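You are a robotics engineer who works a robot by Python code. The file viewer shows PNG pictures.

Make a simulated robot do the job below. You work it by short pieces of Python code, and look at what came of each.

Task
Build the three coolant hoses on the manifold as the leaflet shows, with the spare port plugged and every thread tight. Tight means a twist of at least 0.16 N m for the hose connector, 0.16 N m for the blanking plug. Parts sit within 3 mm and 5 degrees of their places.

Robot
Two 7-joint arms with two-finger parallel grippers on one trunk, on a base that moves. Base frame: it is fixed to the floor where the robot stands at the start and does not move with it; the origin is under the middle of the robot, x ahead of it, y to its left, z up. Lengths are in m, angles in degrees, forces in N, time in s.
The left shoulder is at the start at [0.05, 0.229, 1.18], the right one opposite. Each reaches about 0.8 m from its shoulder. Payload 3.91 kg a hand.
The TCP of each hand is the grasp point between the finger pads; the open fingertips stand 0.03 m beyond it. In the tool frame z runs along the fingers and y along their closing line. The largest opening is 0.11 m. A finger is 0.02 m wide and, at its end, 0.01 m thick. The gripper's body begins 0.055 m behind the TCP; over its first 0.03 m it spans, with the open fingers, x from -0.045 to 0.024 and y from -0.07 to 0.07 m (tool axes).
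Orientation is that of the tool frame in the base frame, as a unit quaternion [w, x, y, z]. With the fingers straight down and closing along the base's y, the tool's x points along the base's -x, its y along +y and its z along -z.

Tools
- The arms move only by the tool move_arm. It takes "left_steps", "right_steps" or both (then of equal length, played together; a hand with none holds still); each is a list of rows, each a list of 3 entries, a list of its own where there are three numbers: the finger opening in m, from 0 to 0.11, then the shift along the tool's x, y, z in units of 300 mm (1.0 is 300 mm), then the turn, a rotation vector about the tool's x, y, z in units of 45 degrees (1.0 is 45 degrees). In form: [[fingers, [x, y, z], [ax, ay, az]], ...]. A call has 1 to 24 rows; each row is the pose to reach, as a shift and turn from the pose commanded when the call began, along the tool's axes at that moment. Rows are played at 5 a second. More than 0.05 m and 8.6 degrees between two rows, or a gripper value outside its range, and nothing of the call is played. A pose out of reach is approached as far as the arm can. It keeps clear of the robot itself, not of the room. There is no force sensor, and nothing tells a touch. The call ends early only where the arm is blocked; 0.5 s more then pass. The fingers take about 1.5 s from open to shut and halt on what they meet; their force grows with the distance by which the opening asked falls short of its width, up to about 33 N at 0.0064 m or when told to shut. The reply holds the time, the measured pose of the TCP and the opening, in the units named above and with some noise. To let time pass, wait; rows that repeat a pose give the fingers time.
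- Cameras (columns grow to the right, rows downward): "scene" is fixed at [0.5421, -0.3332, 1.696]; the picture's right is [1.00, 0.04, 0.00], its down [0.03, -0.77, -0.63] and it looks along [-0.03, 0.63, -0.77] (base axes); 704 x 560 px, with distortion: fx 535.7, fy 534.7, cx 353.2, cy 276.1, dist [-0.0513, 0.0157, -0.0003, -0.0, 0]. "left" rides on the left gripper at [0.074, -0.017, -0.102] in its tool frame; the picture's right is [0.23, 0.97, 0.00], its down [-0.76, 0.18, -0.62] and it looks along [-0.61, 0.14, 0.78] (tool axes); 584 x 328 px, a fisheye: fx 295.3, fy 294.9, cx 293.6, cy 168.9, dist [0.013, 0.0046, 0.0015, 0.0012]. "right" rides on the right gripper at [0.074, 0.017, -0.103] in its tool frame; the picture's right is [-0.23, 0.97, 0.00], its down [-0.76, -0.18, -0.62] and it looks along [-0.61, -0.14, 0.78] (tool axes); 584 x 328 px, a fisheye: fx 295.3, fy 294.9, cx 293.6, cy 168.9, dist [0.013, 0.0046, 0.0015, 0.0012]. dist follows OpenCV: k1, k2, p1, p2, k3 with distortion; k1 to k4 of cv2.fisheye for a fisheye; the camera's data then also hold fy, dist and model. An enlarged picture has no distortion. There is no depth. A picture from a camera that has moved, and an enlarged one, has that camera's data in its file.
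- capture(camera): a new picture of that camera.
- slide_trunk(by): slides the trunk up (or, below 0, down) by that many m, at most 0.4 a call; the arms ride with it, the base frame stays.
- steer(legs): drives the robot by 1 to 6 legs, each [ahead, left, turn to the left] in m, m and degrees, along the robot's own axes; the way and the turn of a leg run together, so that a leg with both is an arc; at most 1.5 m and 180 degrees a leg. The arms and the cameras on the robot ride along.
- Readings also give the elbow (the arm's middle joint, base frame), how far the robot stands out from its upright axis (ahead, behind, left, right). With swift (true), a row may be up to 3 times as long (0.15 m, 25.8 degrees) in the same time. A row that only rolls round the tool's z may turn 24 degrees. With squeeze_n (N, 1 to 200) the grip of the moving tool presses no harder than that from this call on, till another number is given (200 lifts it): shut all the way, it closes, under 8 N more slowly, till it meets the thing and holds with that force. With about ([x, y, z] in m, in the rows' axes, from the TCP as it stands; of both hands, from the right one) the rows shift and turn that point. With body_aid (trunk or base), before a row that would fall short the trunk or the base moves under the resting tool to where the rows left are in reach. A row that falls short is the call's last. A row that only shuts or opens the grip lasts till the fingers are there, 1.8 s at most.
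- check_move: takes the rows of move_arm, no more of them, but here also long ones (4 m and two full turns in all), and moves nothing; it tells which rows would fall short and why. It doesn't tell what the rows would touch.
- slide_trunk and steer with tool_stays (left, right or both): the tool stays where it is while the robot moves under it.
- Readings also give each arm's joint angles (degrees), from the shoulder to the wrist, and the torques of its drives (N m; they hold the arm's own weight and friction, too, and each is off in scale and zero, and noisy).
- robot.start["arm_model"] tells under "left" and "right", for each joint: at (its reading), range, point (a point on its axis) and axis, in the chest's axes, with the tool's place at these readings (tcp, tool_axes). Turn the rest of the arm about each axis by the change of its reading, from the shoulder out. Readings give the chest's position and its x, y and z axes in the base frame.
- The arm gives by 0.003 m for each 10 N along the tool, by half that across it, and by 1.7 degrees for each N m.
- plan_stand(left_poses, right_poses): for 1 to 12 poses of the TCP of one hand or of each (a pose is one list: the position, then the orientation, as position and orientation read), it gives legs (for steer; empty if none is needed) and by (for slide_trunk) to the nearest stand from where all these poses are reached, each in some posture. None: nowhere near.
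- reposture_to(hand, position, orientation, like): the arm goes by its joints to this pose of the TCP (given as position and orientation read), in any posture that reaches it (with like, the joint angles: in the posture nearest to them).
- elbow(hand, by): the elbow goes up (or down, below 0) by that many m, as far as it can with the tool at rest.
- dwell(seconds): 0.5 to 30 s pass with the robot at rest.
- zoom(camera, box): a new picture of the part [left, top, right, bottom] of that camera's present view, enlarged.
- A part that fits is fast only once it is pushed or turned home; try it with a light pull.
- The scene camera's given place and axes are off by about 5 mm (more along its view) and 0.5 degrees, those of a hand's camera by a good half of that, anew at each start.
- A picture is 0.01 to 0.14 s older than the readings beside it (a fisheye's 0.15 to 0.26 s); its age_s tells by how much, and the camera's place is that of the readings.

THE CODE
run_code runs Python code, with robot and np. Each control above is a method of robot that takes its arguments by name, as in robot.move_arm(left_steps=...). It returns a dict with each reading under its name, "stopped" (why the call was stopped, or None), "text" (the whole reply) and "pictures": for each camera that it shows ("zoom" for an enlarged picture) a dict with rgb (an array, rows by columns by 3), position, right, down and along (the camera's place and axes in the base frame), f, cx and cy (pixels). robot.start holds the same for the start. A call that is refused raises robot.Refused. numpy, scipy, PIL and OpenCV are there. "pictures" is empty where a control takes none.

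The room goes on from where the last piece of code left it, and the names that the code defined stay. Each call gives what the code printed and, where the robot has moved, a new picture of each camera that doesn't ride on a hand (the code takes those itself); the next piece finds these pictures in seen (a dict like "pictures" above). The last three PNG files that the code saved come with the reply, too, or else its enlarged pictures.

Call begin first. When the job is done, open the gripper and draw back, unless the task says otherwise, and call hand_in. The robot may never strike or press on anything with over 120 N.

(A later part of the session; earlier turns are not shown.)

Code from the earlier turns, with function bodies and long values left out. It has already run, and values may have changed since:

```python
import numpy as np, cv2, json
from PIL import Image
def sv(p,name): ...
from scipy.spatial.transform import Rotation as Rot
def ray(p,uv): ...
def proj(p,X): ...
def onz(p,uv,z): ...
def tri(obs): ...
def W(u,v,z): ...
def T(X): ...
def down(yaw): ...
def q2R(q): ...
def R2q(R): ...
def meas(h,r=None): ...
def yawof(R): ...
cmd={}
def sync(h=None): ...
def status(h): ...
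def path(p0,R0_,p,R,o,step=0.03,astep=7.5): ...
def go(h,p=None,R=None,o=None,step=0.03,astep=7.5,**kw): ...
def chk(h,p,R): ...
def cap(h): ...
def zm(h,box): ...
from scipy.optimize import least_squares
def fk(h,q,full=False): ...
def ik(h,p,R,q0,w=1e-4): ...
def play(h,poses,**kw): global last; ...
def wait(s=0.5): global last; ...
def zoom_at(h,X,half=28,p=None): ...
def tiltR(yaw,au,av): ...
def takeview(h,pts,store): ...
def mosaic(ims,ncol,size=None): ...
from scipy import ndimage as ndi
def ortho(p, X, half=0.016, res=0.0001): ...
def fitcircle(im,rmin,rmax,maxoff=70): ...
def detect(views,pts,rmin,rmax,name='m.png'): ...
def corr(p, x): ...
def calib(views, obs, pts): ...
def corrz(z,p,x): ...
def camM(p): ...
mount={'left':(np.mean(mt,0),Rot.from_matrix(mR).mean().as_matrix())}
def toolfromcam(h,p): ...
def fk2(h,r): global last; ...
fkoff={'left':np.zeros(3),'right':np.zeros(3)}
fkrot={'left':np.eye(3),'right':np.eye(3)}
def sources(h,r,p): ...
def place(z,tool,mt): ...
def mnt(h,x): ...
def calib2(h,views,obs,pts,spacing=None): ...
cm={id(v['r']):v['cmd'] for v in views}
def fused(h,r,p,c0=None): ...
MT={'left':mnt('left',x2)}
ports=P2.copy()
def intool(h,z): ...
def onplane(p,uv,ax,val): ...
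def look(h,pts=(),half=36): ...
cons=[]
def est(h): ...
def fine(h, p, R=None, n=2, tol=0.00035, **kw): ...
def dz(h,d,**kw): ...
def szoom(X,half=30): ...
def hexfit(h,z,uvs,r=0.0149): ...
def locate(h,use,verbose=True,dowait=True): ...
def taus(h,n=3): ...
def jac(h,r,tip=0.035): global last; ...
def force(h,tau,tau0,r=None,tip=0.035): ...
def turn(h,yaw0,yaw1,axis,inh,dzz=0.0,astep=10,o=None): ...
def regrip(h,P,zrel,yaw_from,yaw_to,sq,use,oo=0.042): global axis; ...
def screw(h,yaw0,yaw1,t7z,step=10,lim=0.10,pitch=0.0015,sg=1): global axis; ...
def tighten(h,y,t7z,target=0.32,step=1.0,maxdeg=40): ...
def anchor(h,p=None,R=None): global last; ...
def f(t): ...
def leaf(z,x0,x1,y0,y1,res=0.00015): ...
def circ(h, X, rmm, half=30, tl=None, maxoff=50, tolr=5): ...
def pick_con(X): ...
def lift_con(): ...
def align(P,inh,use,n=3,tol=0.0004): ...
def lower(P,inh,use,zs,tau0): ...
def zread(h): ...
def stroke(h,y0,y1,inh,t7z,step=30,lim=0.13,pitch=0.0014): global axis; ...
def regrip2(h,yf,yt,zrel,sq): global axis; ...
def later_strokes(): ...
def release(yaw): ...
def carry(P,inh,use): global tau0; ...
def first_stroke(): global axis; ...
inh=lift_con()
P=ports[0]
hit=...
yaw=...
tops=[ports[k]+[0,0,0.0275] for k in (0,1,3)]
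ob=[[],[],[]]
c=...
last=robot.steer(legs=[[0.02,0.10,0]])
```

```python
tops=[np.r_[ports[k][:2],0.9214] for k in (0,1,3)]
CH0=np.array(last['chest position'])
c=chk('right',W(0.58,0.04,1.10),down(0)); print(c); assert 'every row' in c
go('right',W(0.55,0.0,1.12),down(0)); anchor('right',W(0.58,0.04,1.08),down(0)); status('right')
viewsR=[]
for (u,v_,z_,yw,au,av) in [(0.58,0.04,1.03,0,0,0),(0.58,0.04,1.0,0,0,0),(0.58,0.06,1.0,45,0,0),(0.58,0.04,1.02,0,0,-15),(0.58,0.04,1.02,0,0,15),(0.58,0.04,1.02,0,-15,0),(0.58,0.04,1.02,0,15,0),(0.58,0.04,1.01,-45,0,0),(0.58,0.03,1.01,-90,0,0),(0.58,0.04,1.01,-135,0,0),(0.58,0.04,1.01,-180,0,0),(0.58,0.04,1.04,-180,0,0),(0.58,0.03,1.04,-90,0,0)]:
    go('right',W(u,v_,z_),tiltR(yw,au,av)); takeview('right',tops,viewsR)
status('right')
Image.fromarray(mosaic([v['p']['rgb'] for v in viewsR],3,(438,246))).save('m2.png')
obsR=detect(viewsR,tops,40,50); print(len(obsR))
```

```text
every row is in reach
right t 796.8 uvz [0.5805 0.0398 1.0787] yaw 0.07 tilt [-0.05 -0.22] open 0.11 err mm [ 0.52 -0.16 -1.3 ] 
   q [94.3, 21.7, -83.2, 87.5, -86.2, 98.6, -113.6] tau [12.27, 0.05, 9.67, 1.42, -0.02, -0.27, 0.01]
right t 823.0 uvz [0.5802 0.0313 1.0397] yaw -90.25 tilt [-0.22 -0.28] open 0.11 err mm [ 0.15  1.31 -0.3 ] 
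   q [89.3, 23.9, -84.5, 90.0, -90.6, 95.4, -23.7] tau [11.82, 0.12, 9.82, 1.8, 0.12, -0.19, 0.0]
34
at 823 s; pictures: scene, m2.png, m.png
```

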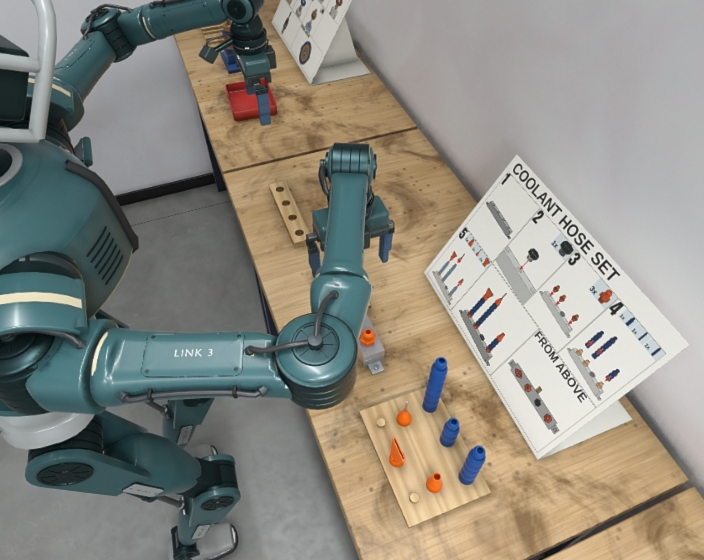

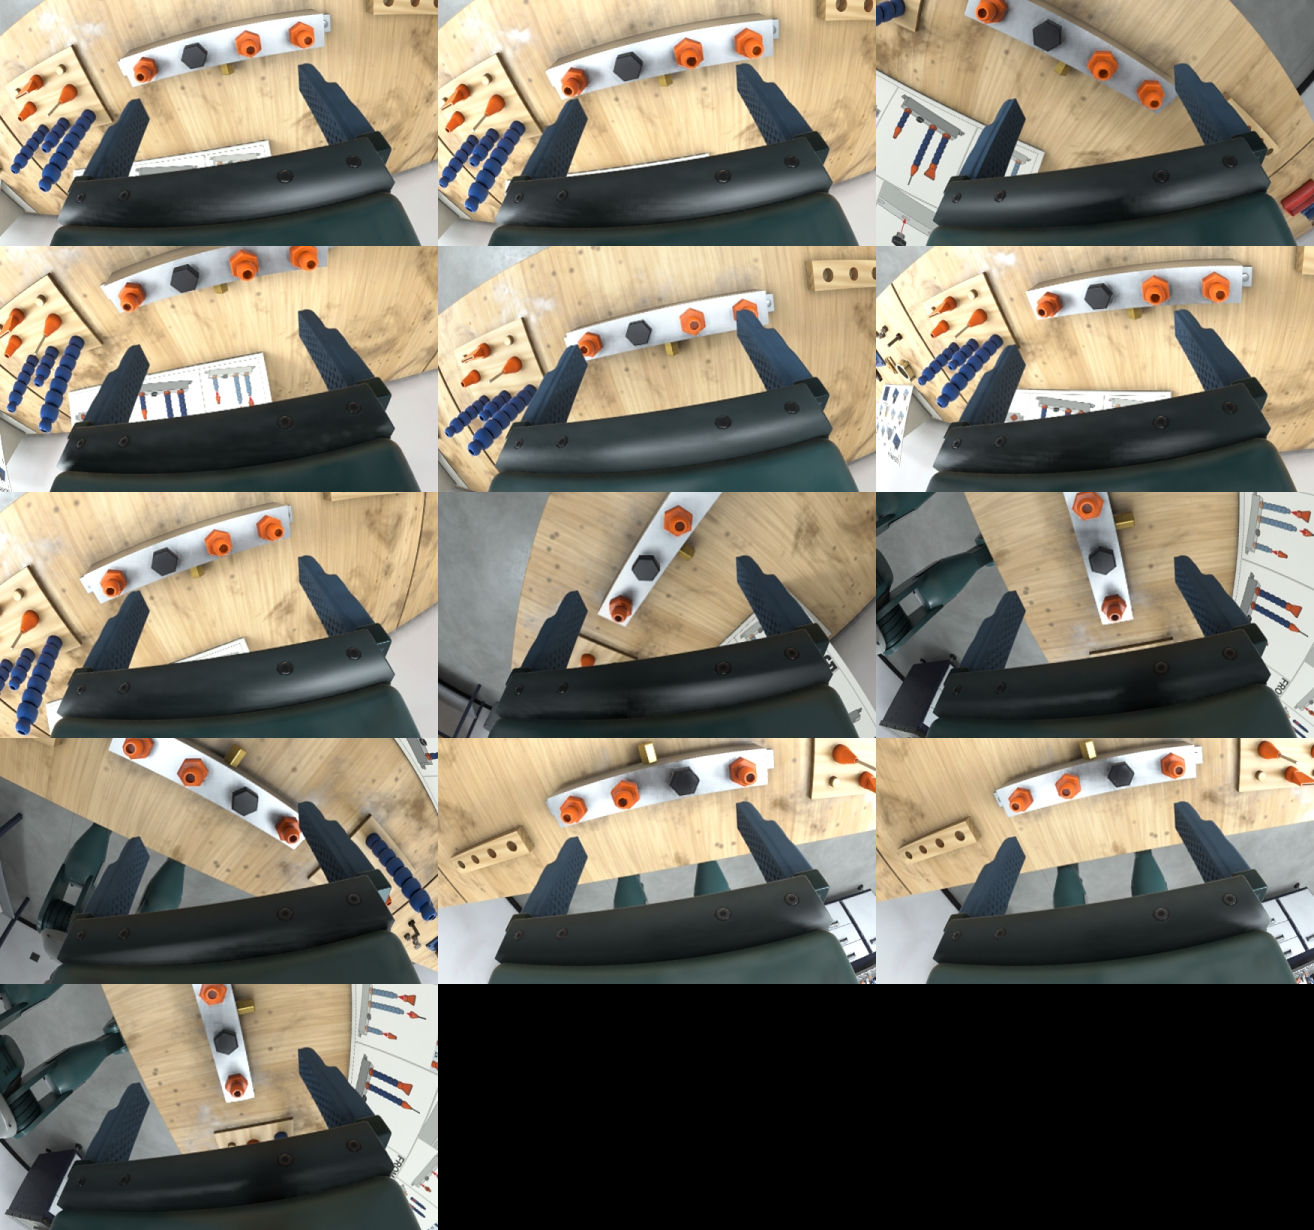

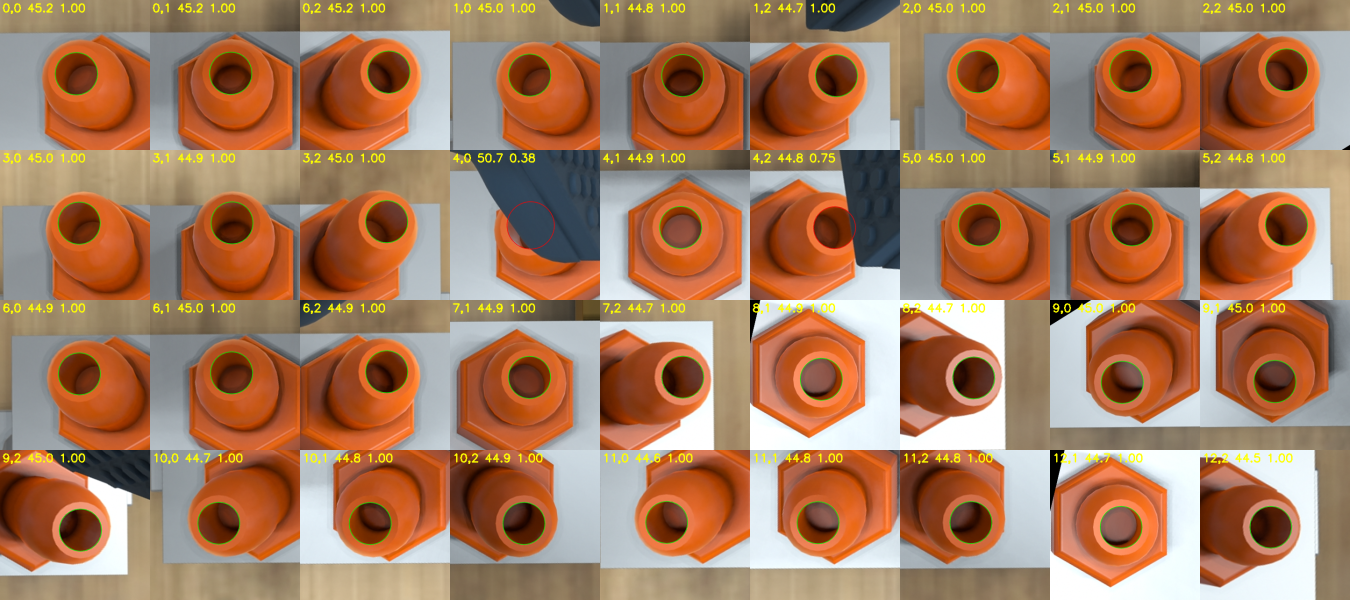

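```python
CH0=np.mean([v['r']['chest position'] for v in viewsR],0); CHR=Rot.from_matrix([np.array(v['r']['chest axes']).T for v in viewsR]).mean().as_matrix()
print(CH0,Rot.from_matrix(CHR).as_rotvec(degrees=True))
mt=[];mR=[]
for v in viewsR:
    p,R=meas('right',v['r']); mt.append(R.T@(v['p']['position']-p)); mR.append(R.T@camM(v['p'])); cm[id(v['r'])]=v['cmd']
mount['right']=(np.mean(mt,0),Rot.from_matrix(mR).mean().as_matrix()); print(mount['right'][0])
D=[];DR=[]
for v in viewsR:
    a,b,c=sources('right',v['r'],v['p']); D.append((a[0]+b[0])/2-c[0]); DR.append(Rot.from_matrix([a[1],b[1]]).mean().as_matrix()@c[1].T)
    print(np.round(T(a[0]-c[0])*1000,1),np.round(T(b[0]-c[0])*1000,1),np.round(T(v['cmd'][0]-c[0])*1000,1))
fkoff['right']=np.mean(D,0); fkrot['right']=Rot.from_matrix(DR).mean().as_matrix(); print(fkoff,Rot.from_matrix(fkrot['right']).as_rotvec(degrees=True))
xa,Pa=calib2('right',viewsR,obsR,np.array(tops))
xb,Pb=calib2('right',viewsR,obsR,np.array(tops),np.array([0.06,0.12]))
print([T(a-b)*1000 for a,b in zip(Pb,tops)])
MT['right']=mnt('right',xb)
go('right',W(0.58,0.0,1.10),down(0)); go('right',W(0.60,-0.255,1.10)); status('right')
v=look('right'); sv(v['p'],'r.png'); z=place(zm('right',[190,0,400,160]),v['tool'],MT['right']); sv(z,'z1.png'); zT=z
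```

```text
[0.0516 0.1316 1.2021] [ 0.      0.     23.1346]
[ 0.0726  0.0167 -0.103 ]
[ 0.7  0.6 -0.7] [-0.2 -0.2  0.6] [ 0.  -0.4 -1. ]
[-0.9 -0.9 -0.5] [-0.6 -0.7 -1.1] [-0.6 -1.6 -0.5]
[ 0.2  0.3 -0.6] [-0.6 -0.5 -0.5] [-0.3 -0.2 -0.7]
[-1.2  0.2 -0.7] [ 0.4 -0.   0. ] [-0.  0. -0.]
[ 0.6 -1.6 -2.2] [-0.5 -0.4 -0.4] [ 1.1 -0.9 -1.2]
[0.2 0.5 0.8] [ 0.  -0.8  1. ] [-0.4 -0.9  0.5]
[-0.3 -0.9  3.6] [ 0.3 -0.3  4.1] [-0.1 -1.1  3.4]
[0.6 0.6 3.6] [0.7 0.1 3.5] [ 0.7 -0.1  3.4]
[-0.2  0.3  3.7] [0.8 0.9 3.1] [-0.6 -0.5  3.5]
[ 2.  -1.5 -1. ] [ 1.  -0.6 -0.1] [ 0.4  0.2 -0.4]
[ 1.6 -1.4 -1.4] [ 0.7 -0.4 -1.3] [-0.1  0.4 -0.9]
[ 1.   0.1 -0.1] [ 1.  -0.5 -1.7] [-1.5 -1.2 -1.2]
[ 0.3  1.1 -1.2] [ 1.6  0.7 -2.4] [ 0.2 -0.2 -0.9]
{'left': array([-0.0001, -0.    ,  0.0003]), 'right': array([ 0.0004, -0.0001,  0.0003])} [-0.0314  0.0019 -0.0047]
rot [ 0.0819 -0.1652  0.0467] +- [0.0408 0.0743 0.2011] shift [-0.0048  1.4976  2.0706] +- [0.6192 0.3543 1.0774]
[[ 0.5834  0.131   0.9218]
 [ 0.5837  0.0712  0.9218]
 [ 0.5845 -0.0484  0.9218]] [0.4068 0.6911 1.1342] [0.0598 0.1196]
img rms mm 0.0143951472064913 pose sd [0.0189 0.0088 0.0317] [0.1946 0.2661 0.2238]
rot [ 0.0826 -0.165   0.0451] +- [0.0406 0.0741 0.2008] shift [0.2206 1.5626 1.7688] +- [0.2868 0.3202 0.7907]
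[[ 0.5834  0.1313  0.9215]
 [ 0.5837  0.0713  0.9215]
 [ 0.5846 -0.0487  0.9214]] [0.3237 0.1704 0.7914] [0.06 0.12]
img rms mm 0.014468989248371296 pose sd [0.0189 0.009  0.0322] [0.1953 0.2678 0.225 ]
[array([-0.0373, -0.2221,  0.0558]), array([-0.0289, -0.226 ,  0.0669]), array([ 0.038 , -0.2212,  0.0237])]
right t 828.1 uvz [ 0.6016 -0.2544  1.1003] yaw -0.16 tilt [0.07 0.34] open 0.11 err mm [1.63 0.6  0.3 ] 
   q [92.5, 57.0, -78.3, 85.0, -89.5, 103.7, -151.5] tau [10.69, -0.7, 9.16, 1.58, 0.02, -0.09, -0.09]
at 829 s; pictures: scene, r.png, z1.png
```

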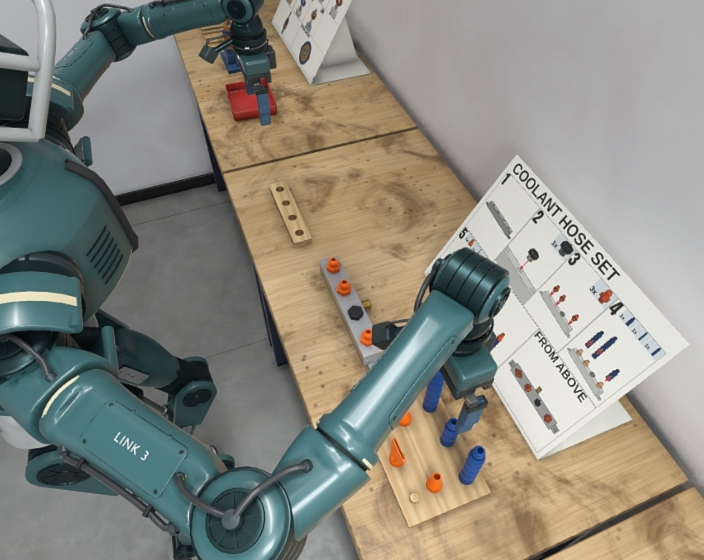

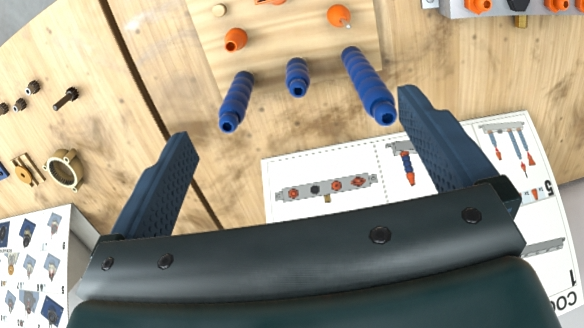

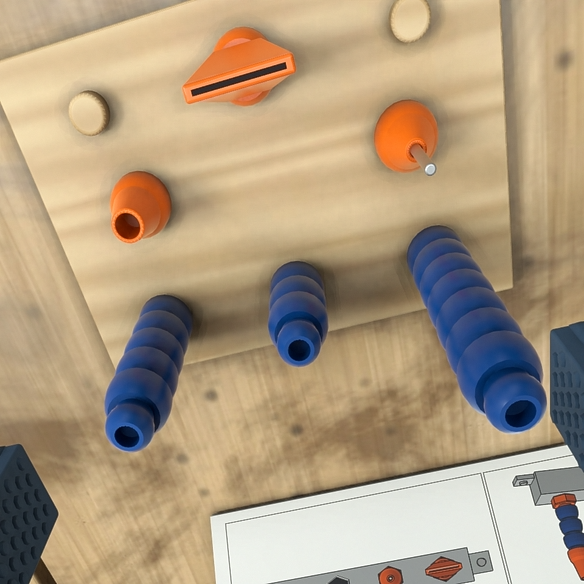

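```python
go('right',W(0.62,-0.255,1.10),down(-90)); v2=look('right'); zT2=place(zm('right',[190,0,400,200]),v2['tool'],MT['right'])
go('right',W(0.62,-0.255,1.10),down(-175)); v3=look('right'); zT3=place(zm('right',[190,0,400,200]),v3['tool'],MT['right'])
sv(zT2,'z2.png'); sv(zT3,'z3.png'); status('right')
```

```text
right t 835.5 uvz [ 0.6192 -0.2547  1.0994] yaw -175.23 tilt [0.04 0.23] open 0.11 err mm [-0.79  0.31 -0.6 ] 
   q [90.2, 53.3, -74.6, 79.5, -92.7, 105.3, 21.2] tau [11.08, -1.0, 9.5, 1.88, 0.04, -0.17, -0.11]
at 835 s; pictures: scene, z2.png, z3.png
```

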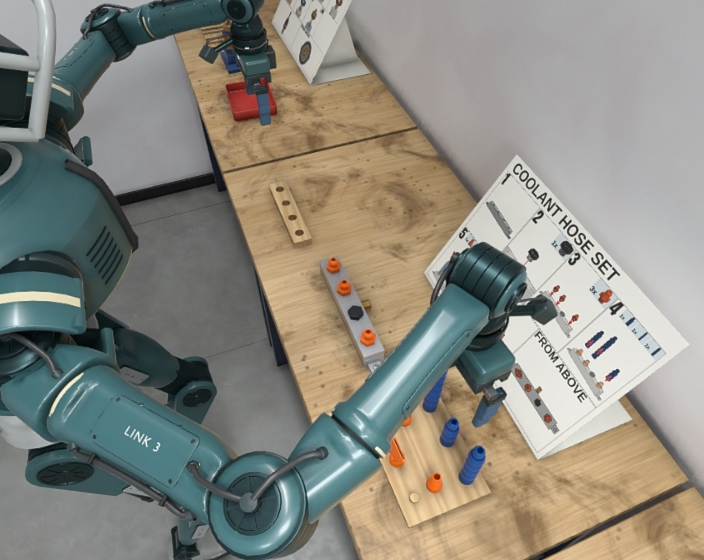

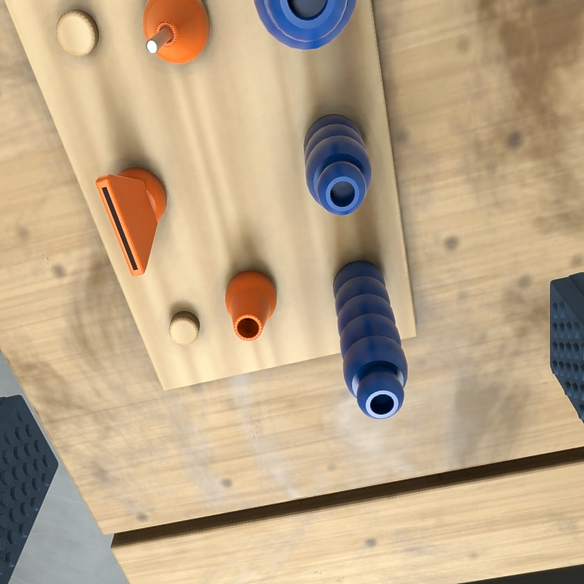

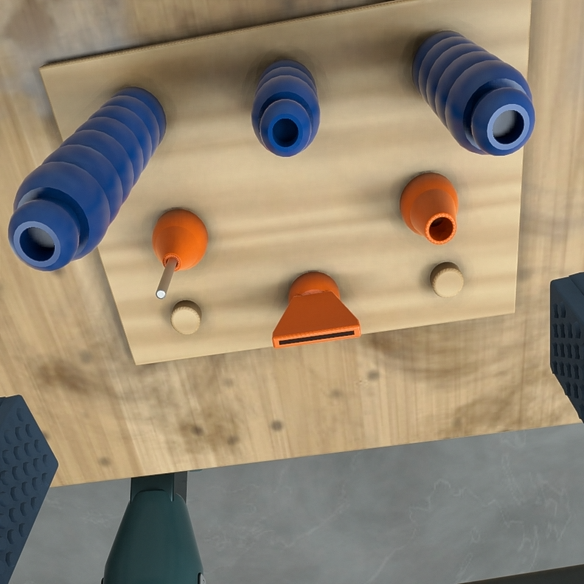

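```python
F_={}
for n,ob in dict(long=[(zT,(520,413)),(zT3,(37,240))],short=[(zT,(299,350)),(zT2,(342,194)),(zT3,(285,133))],med=[(zT,(126,435)),(zT2,(381,404)),(zT3,(508,126))],
  round=[(zT,(126,226)),(zT2,(248,327)),(zT3,(441,229))],needle=[(zT,(431,169)),(zT2,(152,46)),(zT3,(161,294))],
  flatA=[(zT,(191,94)),(zT2,(136,268)),(zT3,(354,333))],flatB=[(zT,(286,65)),(zT2,(104,188)),(zT3,(280,341))],
  peg1=[(zT,(410,19)),(zT2,(76,33)),(zT3,(186,319))],peg2=[(zT,(87,114)),(zT2,(184,330)),(zT3,(448,282))],
  corner=[(zT,(512,288)),(zT3,(41,67))],corner2=[(zT2,(164,389)),(zT3,(513,312))]).items():
    X,e=tri(ob); F_[n]=X; print(n,T(X),e)
```

```text
long [ 0.641  -0.1931  1.0185] [0.26 0.26]
short [ 0.6407 -0.258   0.94  ] [0.17 0.16 0.32]
med [ 0.6411 -0.3233  0.979 ] [0.12 0.04 0.14]
round [ 0.5885 -0.3158  0.906 ] [0.27 0.53 0.4 ]
needle [ 0.5894 -0.2003  0.9359] [0.39 0.14 0.52]
flatA [ 0.5513 -0.2755  0.9148] [0.24 0.64 0.58]
flatB [ 0.5509 -0.2421  0.9136] [0.51 0.31 0.46]
peg1 [ 0.5506 -0.1939  0.875 ] [0.33 0.39 0.55]
peg2 [ 0.5514 -0.3239  0.8751] [0.08 0.36 0.43]
corner [ 0.665  -0.1592  0.8679] [0.74 0.74]
corner2 [ 0.5276 -0.3577  0.8681] [0.37 0.37]
at 835 s; pictures: none, as the robot has not moved
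```

```python
def xy(X,z): return np.r_[X[:2],z]
def approach(X,ztcp,yaw,rmm,o=0.044,zsafe=1.10,tolr=5):
    h='right'
    go(h,xy(cmd[h][0],max(zsafe,cmd[h][0][2]))); go(h,xy(X,zsafe),down(yaw),o=o)
    anchor(h,xy(X,X[2]+0.05),down(yaw)); wait(0.5)
    c=circ(h,X,rmm,tolr=tolr); print('above: r %.2f fr %.2f'%(c['r'],c['fr']),'seen',T(c['X']),'tool',T(c['tool'][0]))
    assert c['fr']>0.7
    X=c['X']; go(h,xy(X,ztcp),step=0.012); wait(0.6)
    for i in range(3):
        c=circ(h,X,rmm,half=40,tolr=tolr); tl=c['tool']; e=c['X']-tl[0]; e[2]=0
        print('r %.2f fr %.2f'%(c['r'],c['fr']),'seen',T(c['X']),'tool',T(tl[0]),'off',T(e)*1000)
        if np.linalg.norm(e)<0.0006 or c['fr']<0.6 or i==2: break
        go(h,cmd[h][0]+e*0.7); wait(0.6)
    return c
go('right',R=down(-90))
c=approach(F_['med'],0.979-0.022,-20,4.45)
Image.fromarray(c['im']).save('z2.png'); v=look('right',[F_['med']-[0,0,0.03]],85); sv(v['z'][0],'z1.png'); status('right')
sv(szoom(F_['med']-[0,0,0.04],55),'z3.png')
```

```text
above: r 4.48 fr 1.00 seen [ 0.6415 -0.3237  0.979 ] tool [ 0.6411 -0.3229  1.029 ]
r 4.51 fr 0.98 seen [ 0.6414 -0.324   0.979 ] tool [ 0.6409 -0.3238  0.9569] off [ 0.5158 -0.1606  0.    ]
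right t 845.1 uvz [ 0.6404 -0.324   0.957 ] yaw -20.02 tilt [-0.06  0.15] open 0.0443 err mm [-1.07 -0.32  0.  ] 
   q [76.2, 53.9, -77.9, 66.3, -97.5, 87.6, -148.1] tau [11.45, 1.69, 8.77, 2.35, 0.06, -0.04, -0.11]
at 845 s; pictures: scene, z2.png, z1.png, z3.png
```

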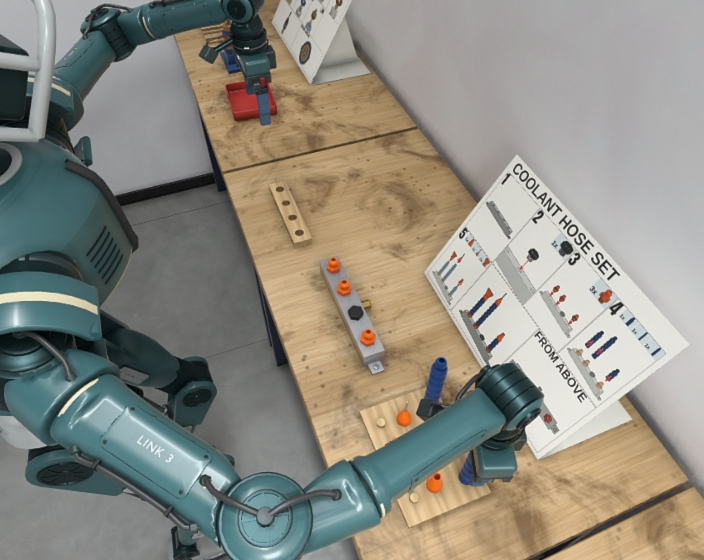

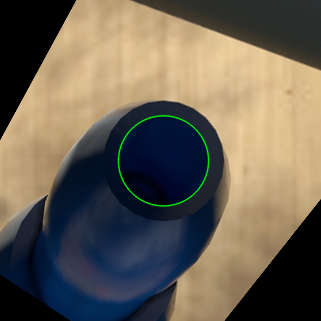

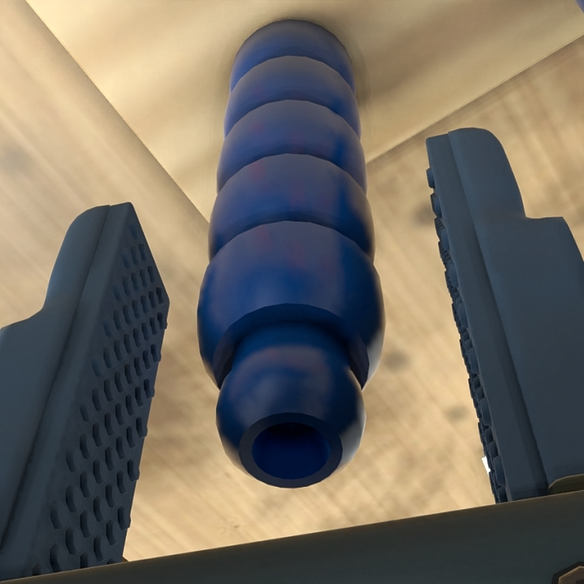

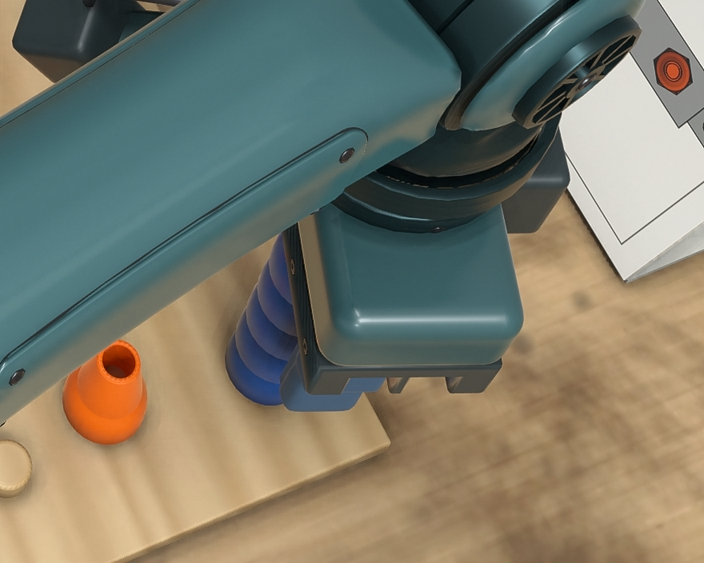

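```python
def ortho_tool(h,z,zt,half=0.02,res=0.0001):
    n=int(round(half/res)); g=np.arange(-n,n+1)*res
    X,Y=np.meshgrid(-g,g,indexing='ij')   # rows: -x (camera side on top), cols: +y
    P=np.c_[X.ravel(),Y.ravel(),zt+0*X.ravel()]
    uv=proj(intool(h,z),P).reshape(2*n+1,2*n+1,2).astype(np.float32)
    return cv2.remap(z['rgb'],uv[...,0],uv[...,1],cv2.INTER_LINEAR)
def tz(h,Xt,half):
    p=intool(h,cap(h)); return zoom_at(h,np.array(Xt,float),half,p)
def rimfit(h,zt,col='blue',half=34,span=55):
    z=tz(h,[0,0,zt],half); im=ortho_tool(h,z,zt); f=im.astype(float)
    s=(f[...,2]-f[...,0]) if col=='blue' else (f[...,0]-1.55*f[...,1]+10)
    s=ndi.gaussian_filter(s,1.0)
    a=np.radians(np.arange(-span,span+1,2.5))-np.radians(13)*(-1 if h=='right' else 1)*0; d=np.arange(40,180,0.25); pts=[]
    for t in a:
        xs=200+np.sin(t)*d; ys=200-np.cos(t)*d; pr=ndi.map_coordinates(s,[ys,xs],order=1)
        th=(np.median(pr[:40])+np.median(pr[-60:]))/2 if col!='blue' else min(-5,(np.median(pr[-60:]))/2)
        j=np.where(pr>th)[0]
        if len(j): 
            k=np.where(pr<th)[0]; k=k[0] if len(k) else j[-1]; pts.append((xs[k],ys[k]))
    pts=np.array(pts); im=im.copy()
    for q in pts: cv2.circle(im,(int(q[0]),int(q[1])),1,(0,255,0),-1)
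    return pts,im
def rimcentre(pts,r=None):
    if r is None: s=least_squares(lambda x:np.hypot(pts[:,0]-x[0],pts[:,1]-x[1])-x[2],[200,200,110],loss='cauchy'); r=s.x[2]
    else: s=least_squares(lambda x:np.hypot(pts[:,0]-x[0],pts[:,1]-x[1])-r,[200,200],loss='cauchy')
    return np.array([-(s.x[1]-200),s.x[0]-200])*0.1,r*0.1,np.std(s.fun)*0.1
zb=0.957-0.868
p0,im0=rimfit('right',zb); print('on peg',rimcentre(p0),'top in tool',c['tool'][1].T@(c['X']-c['tool'][0])*1000)
go('right',o=0.0,squeeze_n=200); wait(0.5); print(last['right_opening'])
p1,im1=rimfit('right',zb); print('gripped',rimcentre(p1))
tauA=taus('right',2)
dz('right',0.004,step=0.002); wait(0.5); print(np.round(force('right',taus('right',2),tauA),1))
dz('right',0.016,step=0.004); dz('right',0.04,step=0.015); wait(0.5)
p2,im2=rimfit('right',zb); print('lifted',rimcentre(p2))
tl=est('right'); c2=circ('right',tl[0]+tl[1]@[0,0,-0.022],4.45,half=40,tl=tl); print('top',tl[1].T@(c2['X']-tl[0])*1000,c2['r'],c2['fr'])
Image.fromarray(mosaic([im0,im1,im2],3)).save('m.png'); sv(tz('right',[0,0,0.01],85),'z1.png'); status('right')
```

```text
on peg (array([-0.7281,  0.2803]), np.float64(13.308301656470015), np.float64(0.13499258462780572)) top in tool [ -0.4851   0.089  -22.0583]
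0.0234
gripped (array([-0.7083,  0.2826]), np.float64(13.268256258687913), np.float64(0.1335429637969686))
[0.1 0.4 0.1]
lifted (array([-0.4204, -0.2516]), np.float64(12.768130972066345), np.float64(0.03887017136029791))
top [ -0.4375  -0.4134 -22.002 ] 4.494771540695391 0.95
right t 851.4 uvz [ 0.6403 -0.3233  1.0161] yaw -19.91 tilt [-0.06  0.15] open 0.0234 err mm [-1.21  0.39 -0.9 ] 
   q [82.0, 54.5, -76.3, 67.5, -96.8, 94.8, -147.6] tau [11.42, 1.28, 9.7, 2.21, 0.04, -0.07, -0.14]
at 851 s; pictures: scene, m.png, z1.png
```

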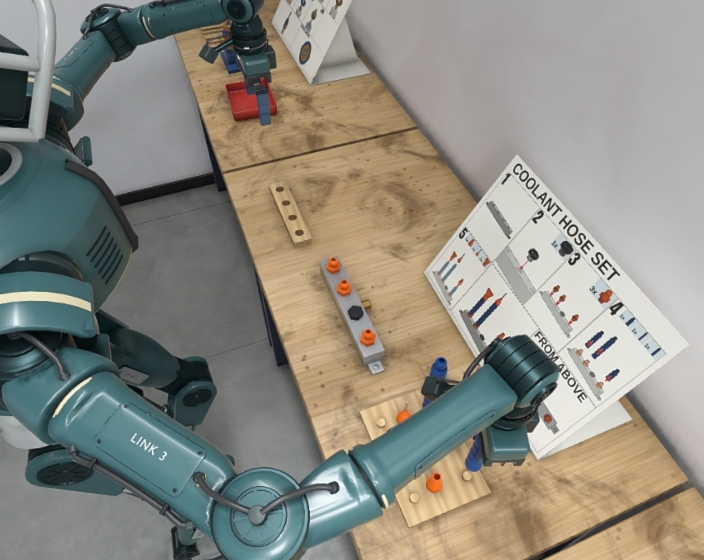

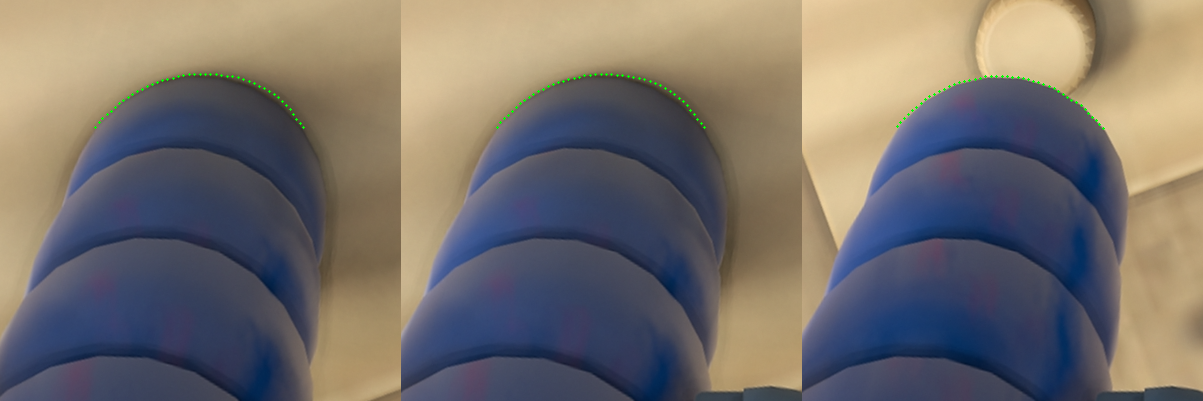

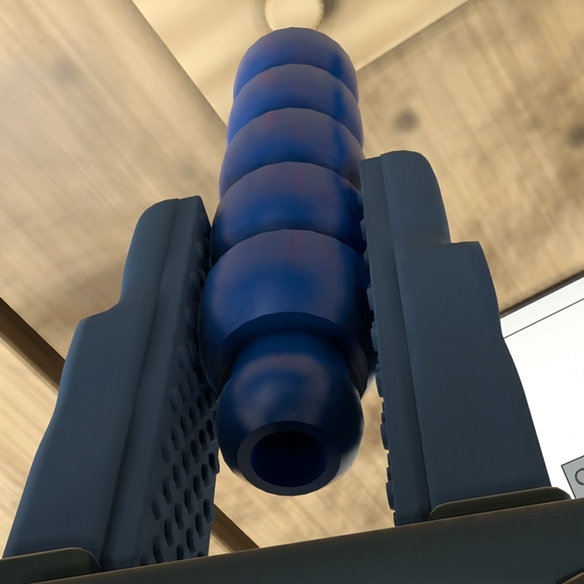

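```python
def locateF(h,feats,verbose=False):
    wait(0.5); p=cap(h); tl=fused(h,last,p,cmd[h]); ob=[]
    for X,rmm in feats:
        c=circ(h,X,rmm,tl=tl,maxoff=35)
        if c and c['fr']>0.85: ob.append((X,c))
    def f(d):
        o=[]
        for X,c in ob: o+=list((proj(c['z'],X-d)-c['uv'])/c['z']['f']*np.linalg.norm(X-c['z']['position'])/0.0001)
        return np.r_[o,d/[0.0005,0.0005,0.001]]
    d=least_squares(f,np.zeros(3),x_scale=0.001).x
    if verbose: print('  n',len(ob),'vis-fused',np.round(T(d)*1000,2))
    return tl[0]+d,tl[1],len(ob)
def alignR(X,tip,feats,n=4,tol=0.0004):
    for i in range(n):
        t=locateF('right',feats); e=X-(t[0]+t[1]@tip); print('  off',np.round(T(-e)*1000,2),'n',t[2]); e[2]=0
        if np.linalg.norm(e)<tol or i==n-1: break
        go('right',cmd['right'][0]+e*0.7)
def press(X,tip,feats,zs,fmax):
    # zs: commanded heights of the part's lower end over the ball's top
    for zr in zs:
        go('right',xy(cmd['right'][0],X[2]+tip[2]+zr),step=0.002)
        t=locateF('right',feats); F=force('right',taus('right',2),tauR,tip=tip[2])
        print('  cmd %.1f'%(zr*1000),'est',np.round(T(t[0]+t[1]@tip-X)*1000,2),'n',t[2],'read %.1f'%((zread('right')-X[2]-tip[2])*1000),'F',np.round(F,1))
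        if F[2]>fmax or np.hypot(F[0],F[1])>8: break
    return zr,F
tip=np.array([-0.0004,-0.00025,zb])
X=tops[0]; feats=[(tops[1],4.45),(tops[2],4.45)]
go('right',xy(cmd['right'][0],1.135)); go('right',xy(X,1.135),down(0)); anchor('right',xy(X,1.05),down(0))
go('right',xy(X-down(0)@tip,X[2]+zb+0.006),step=0.012)
alignR(X,tip,feats); tauR=taus('right',4); status('right')
sv(cap('right'),'r.png'); sv(tz('right',[0,0,zb],45),'z1.png')
zr,F=press(X,tip,feats,[0.002,-0.001,-0.003,-0.005,-0.007,-0.009,-0.011,-0.013],6)
sv(tz('right',[0,0,zb],45),'z2.png')
```

```text
off [0.72 1.09 5.46] n 2
  off [-0.44  0.29  5.5 ] n 2
  off [ 0.16 -0.96  6.14] n 2
  off [-0.36  0.42  6.21] n 2
right t 863.0 uvz [0.5828 0.1323 1.0162] yaw -0.04 tilt [0. 0.] open 0.0234 err mm [ 0.13  0.79 -0.2 ] 
   q [90.1, 6.6, -90.2, 76.2, -89.8, 89.7, -110.2] tau [12.48, -0.74, 9.46, 1.77, 0.03, -0.08, -0.1]
  cmd 2.0 est [-0.48  0.4   1.8 ] n 2 read 1.2 F [ 0.1 -0.1 -0.2]
  cmd -1.0 est [-0.36  0.24 -1.59] n 2 read -1.5 F [ 0.  -0.1 -0.3]
  cmd -3.0 est [-0.12  0.23 -2.96] n 2 read -3.3 F [-0.1 -0.4  0.6]
  cmd -5.0 est [ 0.03  0.5  -5.09] n 2 read -5.6 F [-0.2 -1.1  0.7]
  cmd -7.0 est [ 0.22  0.29 -7.48] n 2 read -7.9 F [ 0.1 -0.9  0.3]
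  cmd -9.0 est [ 0.21  0.32 -8.88] n 2 read -9.3 F [-0.  -0.4  0.5]
  cmd -11.0 est [  0.09  -0.12 -11.82] n 2 read -11.3 F [-0.1 -0.8 -0.1]
  cmd -13.0 est [ -0.01  -0.   -11.5 ] n 2 read -11.3 F [ 0.1 -0.9  3.9]
at 875 s; pictures: scene, r.png, z1.png, z2.png
```

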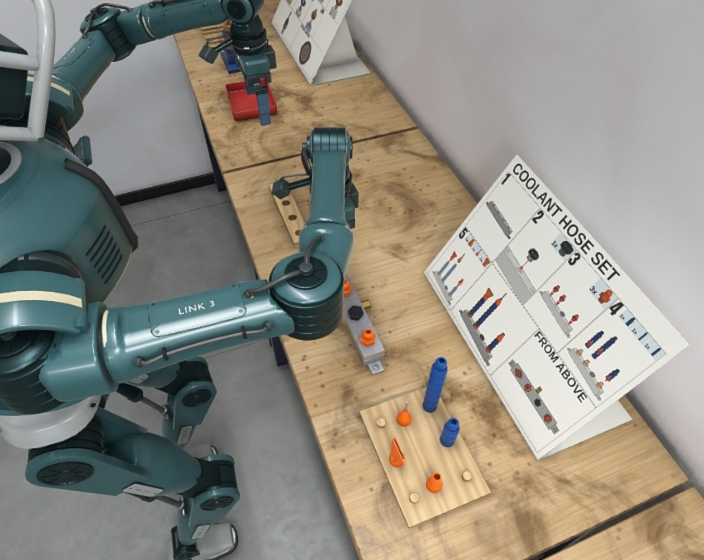

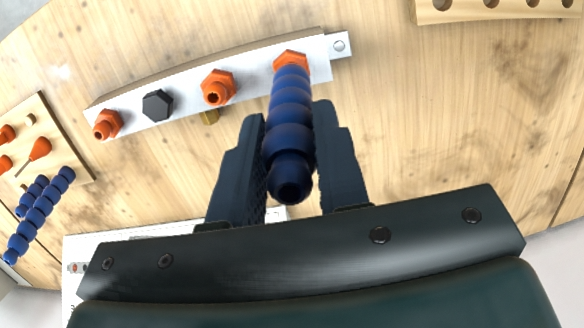

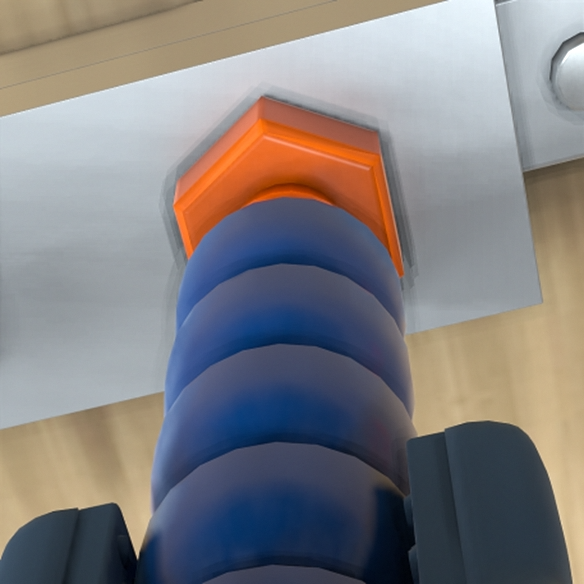

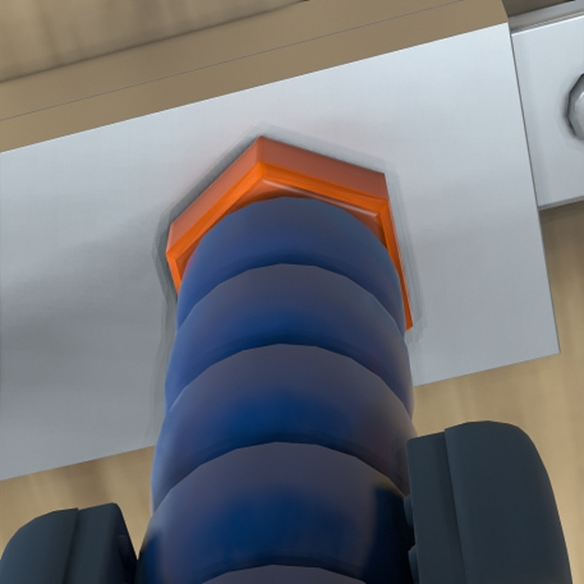

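```python
def push(X,tip,feats,z0,z1,zsnap,fmax=45,step=0.002,ztop=None):
    zr=z0
    while zr>z1:
        zr-=step
        go('right',xy(cmd['right'][0],X[2]+tip[2]+zr),step=0.002)
        t=locateF('right',feats); F=force('right',taus('right',2),tauR,tip=tip[2]); d=T(t[0]+t[1]@tip-X)
        s=''
        if ztop is not None:
            tl=(t[0],t[1]); c=circ('right',tl[0]+tl[1]@[0,0,ztop],4.45,half=40,tl=tl); s='top %s r %.2f'%(np.round(tl[1].T@(c['X']-tl[0])*1000,2)[:2],c['r'])
        print('  cmd %.1f'%(zr*1000),'est',np.round(d*1000,2),'n',t[2],'read %.1f'%((zread('right')-X[2]-tip[2])*1000),'F',np.round(F,1),s)
        if F[2]>fmax or np.hypot(F[0],F[1])>12 or (t[2]>=2 and d[2]<zsnap): break
    return zr,F
zr,F=push(X,tip,feats,zr,-0.030,-0.0135,fmax=35,ztop=-0.022)
sv(tz('right',[0,0,zb],45),'z2.png'); status('right')
```

```text
cmd -15.0 est [  0.25  -0.13 -11.75] n 2 read -10.6 F [ 1.2 -1.1  7.3] top [-0.49 -0.39] r 4.51
  cmd -17.0 est [  0.24  -0.11 -11.71] n 2 read -10.7 F [ 0.9 -1.6 11.3] top [-0.49 -0.39] r 4.51
  cmd -19.0 est [  1.12  -0.96 -13.86] n 1 read -10.7 F [-0.8 -2.1 15.9] top [-0.49 -0.4 ] r 4.51
  cmd -21.0 est [  1.41  -1.2  -14.44] n 1 read -10.7 F [-0.9 -2.5 19.4] top [-0.5  -0.41] r 4.50
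  cmd -23.0 est [  1.69  -1.52 -15.16] n 1 read -10.7 F [-0.1 -1.3 23.3] top [-0.5  -0.34] r 4.51
  cmd -25.0 est [  2.04  -1.74 -15.94] n 1 read -10.7 F [-1.4 -3.3 27.5] top [-0.51 -0.33] r 4.51
  cmd -27.0 est [  2.44  -1.92 -16.55] n 1 read -10.7 F [-0.4 -4.3 31.5] top [-0.59 -0.31] r 4.51
  cmd -29.0 est [  2.15   0.08 -21.93] n 0 read -11.3 F [-0.7 -4.8 35.1] top [-0.76 -0.31] r 4.51
right t 886.4 uvz [0.5842 0.1315 0.9997] yaw -0.04 tilt [0.47 0.02] open 0.0232 err mm [ 1.53 -0.02 18.3 ] 
   q [88.4, 6.4, -91.3, 75.6, -91.4, 88.0, -110.6] tau [2.46, -2.24, -3.22, 2.0, 0.47, -1.42, 0.12]
at 886 s; pictures: scene, z2.png
```

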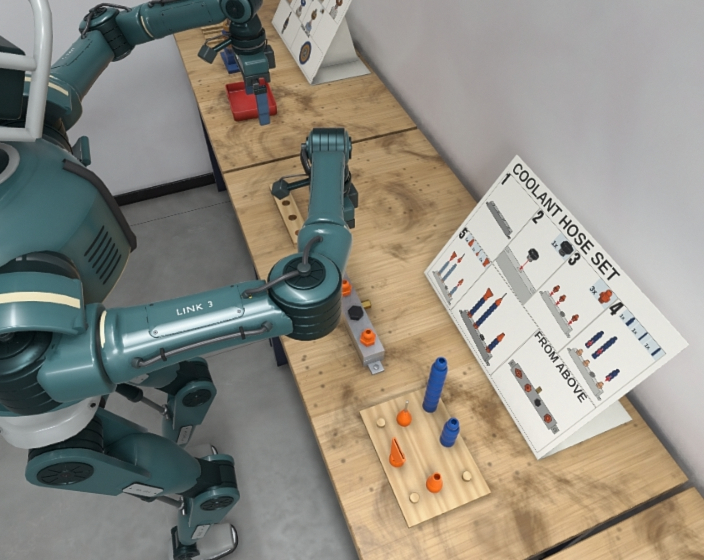

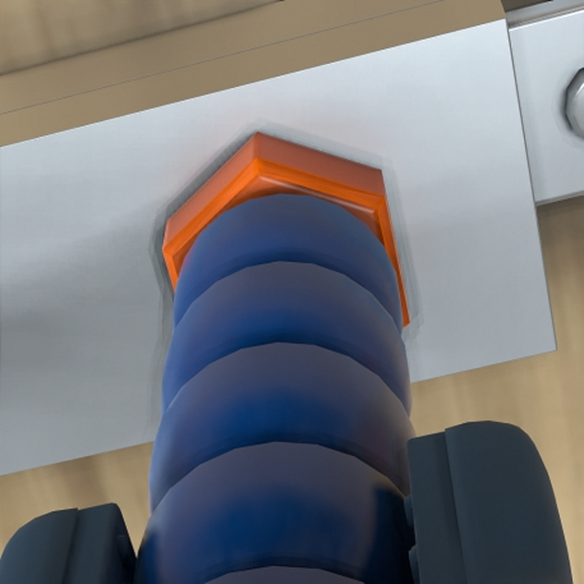

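```python
def fused(h,r,p,c0=None):
    a,b,c=sources(h,r,p); c0=c0 or cm.get(id(r))
    zr_=(a[0][2]+b[0][2])/2
    P=0.15*a[0]+0.15*b[0]+0.7*c[0]; P[2]=zr_
    if c0 is not None and abs(c0[0][2]-zr_)<0.0018: P[2]=0.4*zr_+0.6*c0[0][2]
    return P, Rot.from_matrix([a[1],b[1],c[1]]).mean(weights=[.1,.2,.7]).as_matrix()
for zr in (-0.020,-0.012,-0.010,-0.008,-0.007):
    go('right',xy(cmd['right'][0],X[2]+tip[2]+zr),step=0.003)
    t=locateF('right',feats); F=force('right',taus('right',3),tauR,tip=tip[2])
    print('  cmd %.1f'%(zr*1000),'est',np.round(T(t[0]+t[1]@tip-X)*1000,2),'n',t[2],'read %.1f'%((zread('right')-X[2]-tip[2])*1000),'F',np.round(F,1))
sv(tz('right',[0,0,zb],45),'z2.png')
```

```text
cmd -20.0 est [  0.67   0.23 -11.75] n 2 read -11.0 F [-0.8 -2.7 18.7]
  cmd -12.0 est [  0.85   0.07 -11.91] n 2 read -11.0 F [ 0.5 -0.4  3.1]
  cmd -10.0 est [  0.6    0.18 -11.6 ] n 2 read -11.0 F [-0.1 -0.1 -5.2]
  cmd -8.0 est [  0.66   0.19 -11.33] n 2 read -11.1 F [  0.2   2.4 -11.5]
  cmd -7.0 est [ 0.69 -0.27 -6.38] n 2 read -6.3 F [0.2 0.8 0.5]
at 897 s; pictures: scene, z2.png
```

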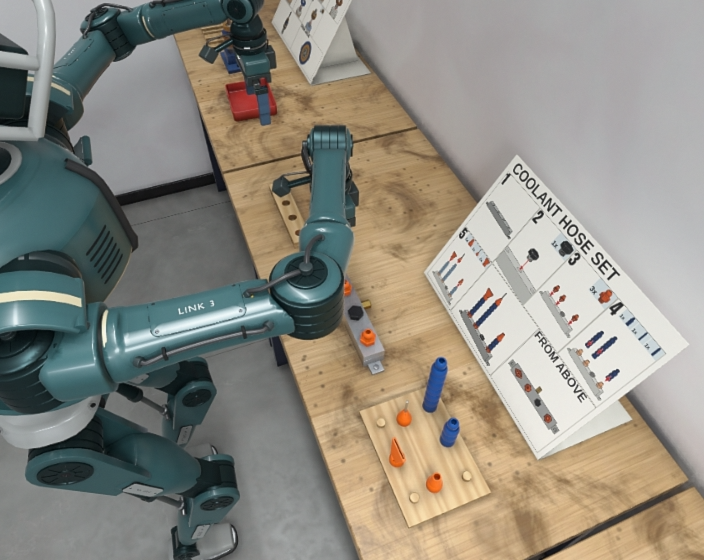

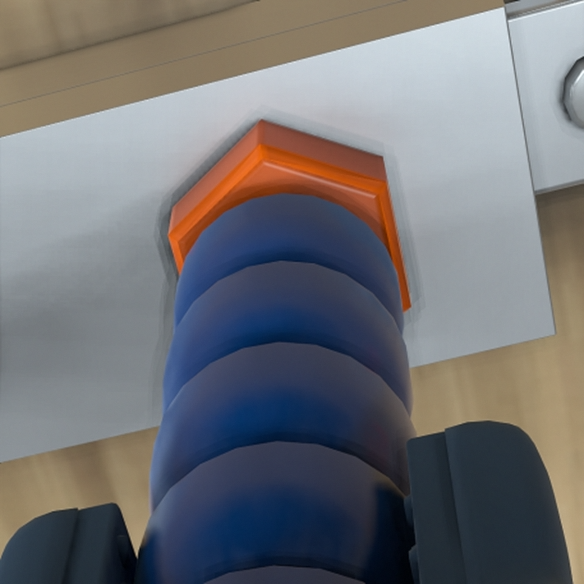

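```python
p2,im2=rimfit('right',zb); 
tl=est('right'); c2=circ('right',tl[0]+tl[1]@[0,0,-0.022],4.45,half=40,tl=tl); print('top',tl[1].T@(c2['X']-tl[0])*1000,c2['r'],c2['fr'])
for zr in (-0.008,-0.009,-0.0095,-0.010,-0.0105,-0.011,-0.0115,-0.012,-0.013,-0.014,-0.016):
    go('right',xy(cmd['right'][0],X[2]+tip[2]+zr),step=0.003)
    t=locateF('right',feats); F=force('right',taus('right',3),tauR,tip=tip[2])
    print('  cmd %.1f'%(zr*1000),'est',np.round(T(t[0]+t[1]@tip-X)*1000,2),'n',t[2],'read %.1f'%((zread('right')-X[2]-tip[2])*1000),'F',np.round(F,1))
sv(tz('right',[0,0,zb],45),'z2.png')
```

```text
top [ -0.7052  -0.3341 -22.0016] 4.496386292426814 0.9833333333333333
  cmd -8.0 est [ 0.61 -0.12 -8.11] n 2 read -8.1 F [0.1 0.2 0.4]
  cmd -9.0 est [ 0.45  0.05 -8.3 ] n 2 read -8.2 F [ 1.4 -0.1  0.1]
  cmd -9.5 est [ 0.47  0.14 -9.3 ] n 2 read -9.4 F [ 0.7 -0.3 -0. ]
  cmd -10.0 est [ 0.47  0.1  -9.36] n 2 read -9.4 F [ 0.5 -0.1  0.2]
  cmd -10.5 est [  0.49   0.09 -10.65] n 2 read -11.0 F [ 0.3 -0.2  0. ]
  cmd -11.0 est [  0.46   0.09 -10.59] n 2 read -11.0 F [ 0.2 -0.1  0.2]
  cmd -11.5 est [  0.8   -0.04 -11.72] n 2 read -12.0 F [1.6 2.3 0.6]
  cmd -12.0 est [  0.46   0.07 -11.66] n 2 read -12.2 F [ 2.4 -0.2  0.7]
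  cmd -13.0 est [  0.75   0.02 -11.7 ] n 2 read -12.3 F [ 2.5 -1.2  2.3]
  cmd -14.0 est [  0.64   0.07 -11.66] n 2 read -12.3 F [ 1.3 -1.3  5. ]
  cmd -16.0 est [  0.75   0.03 -11.76] n 2 read -12.3 F [ 0.5 -2.  11.4]
at 918 s; pictures: scene, z2.png
```

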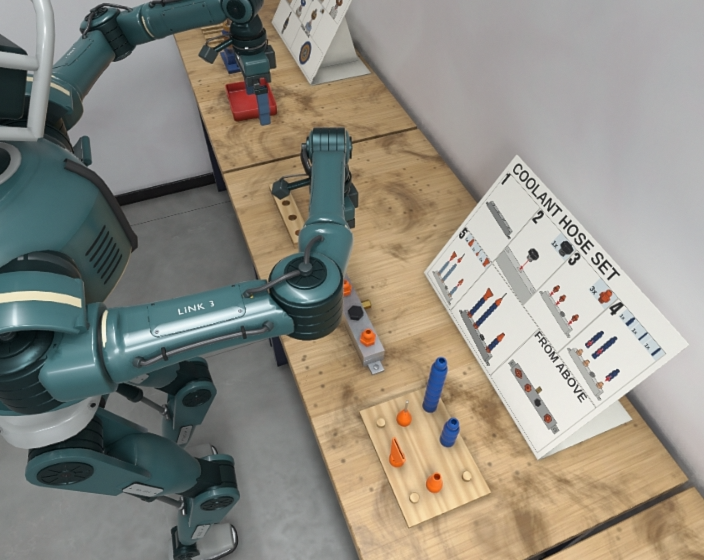

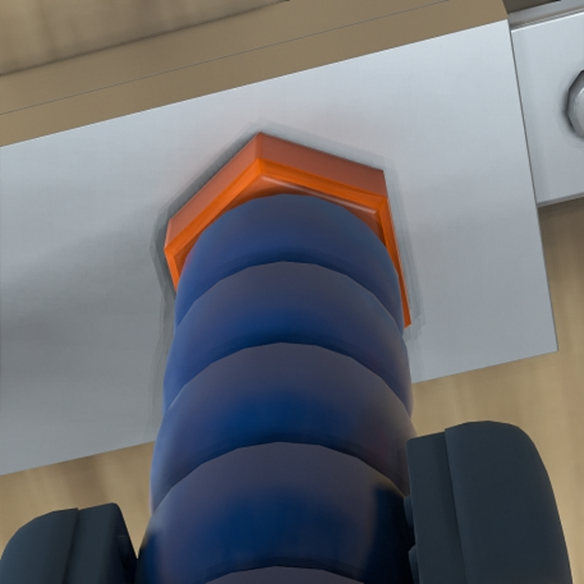

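```python
def at(zr,n=3):
    go('right',xy(cmd['right'][0],X[2]+tip[2]+zr),step=0.003)
    t=locateF('right',feats); F=force('right',taus('right',n),tauR,tip=tip[2]); d=T(t[0]+t[1]@tip-X)
    print('  cmd %.1f'%(zr*1000),'est',np.round(d*1000,2),'n',t[2],'read %.1f'%((zread('right')-X[2]-tip[2])*1000),'F',np.round(F,1)); return d,F
for zr in (-0.012,-0.011,-0.010): d,F=at(zr)
```

```text
cmd -12.0 est [  0.5    0.18 -11.43] n 2 read -12.2 F [ 0.7 -0.9  3.6]
  cmd -11.0 est [  0.75   0.09 -11.57] n 2 read -12.1 F [ 0.4 -0.3  0.9]
  cmd -10.0 est [  0.59   0.14 -11.51] n 2 read -12.1 F [ 1.9 -1.  -5.9]
at 924 s; pictures: scene, 2106_zoom.png, 2114_zoom.png, 2116_zoom.png
```

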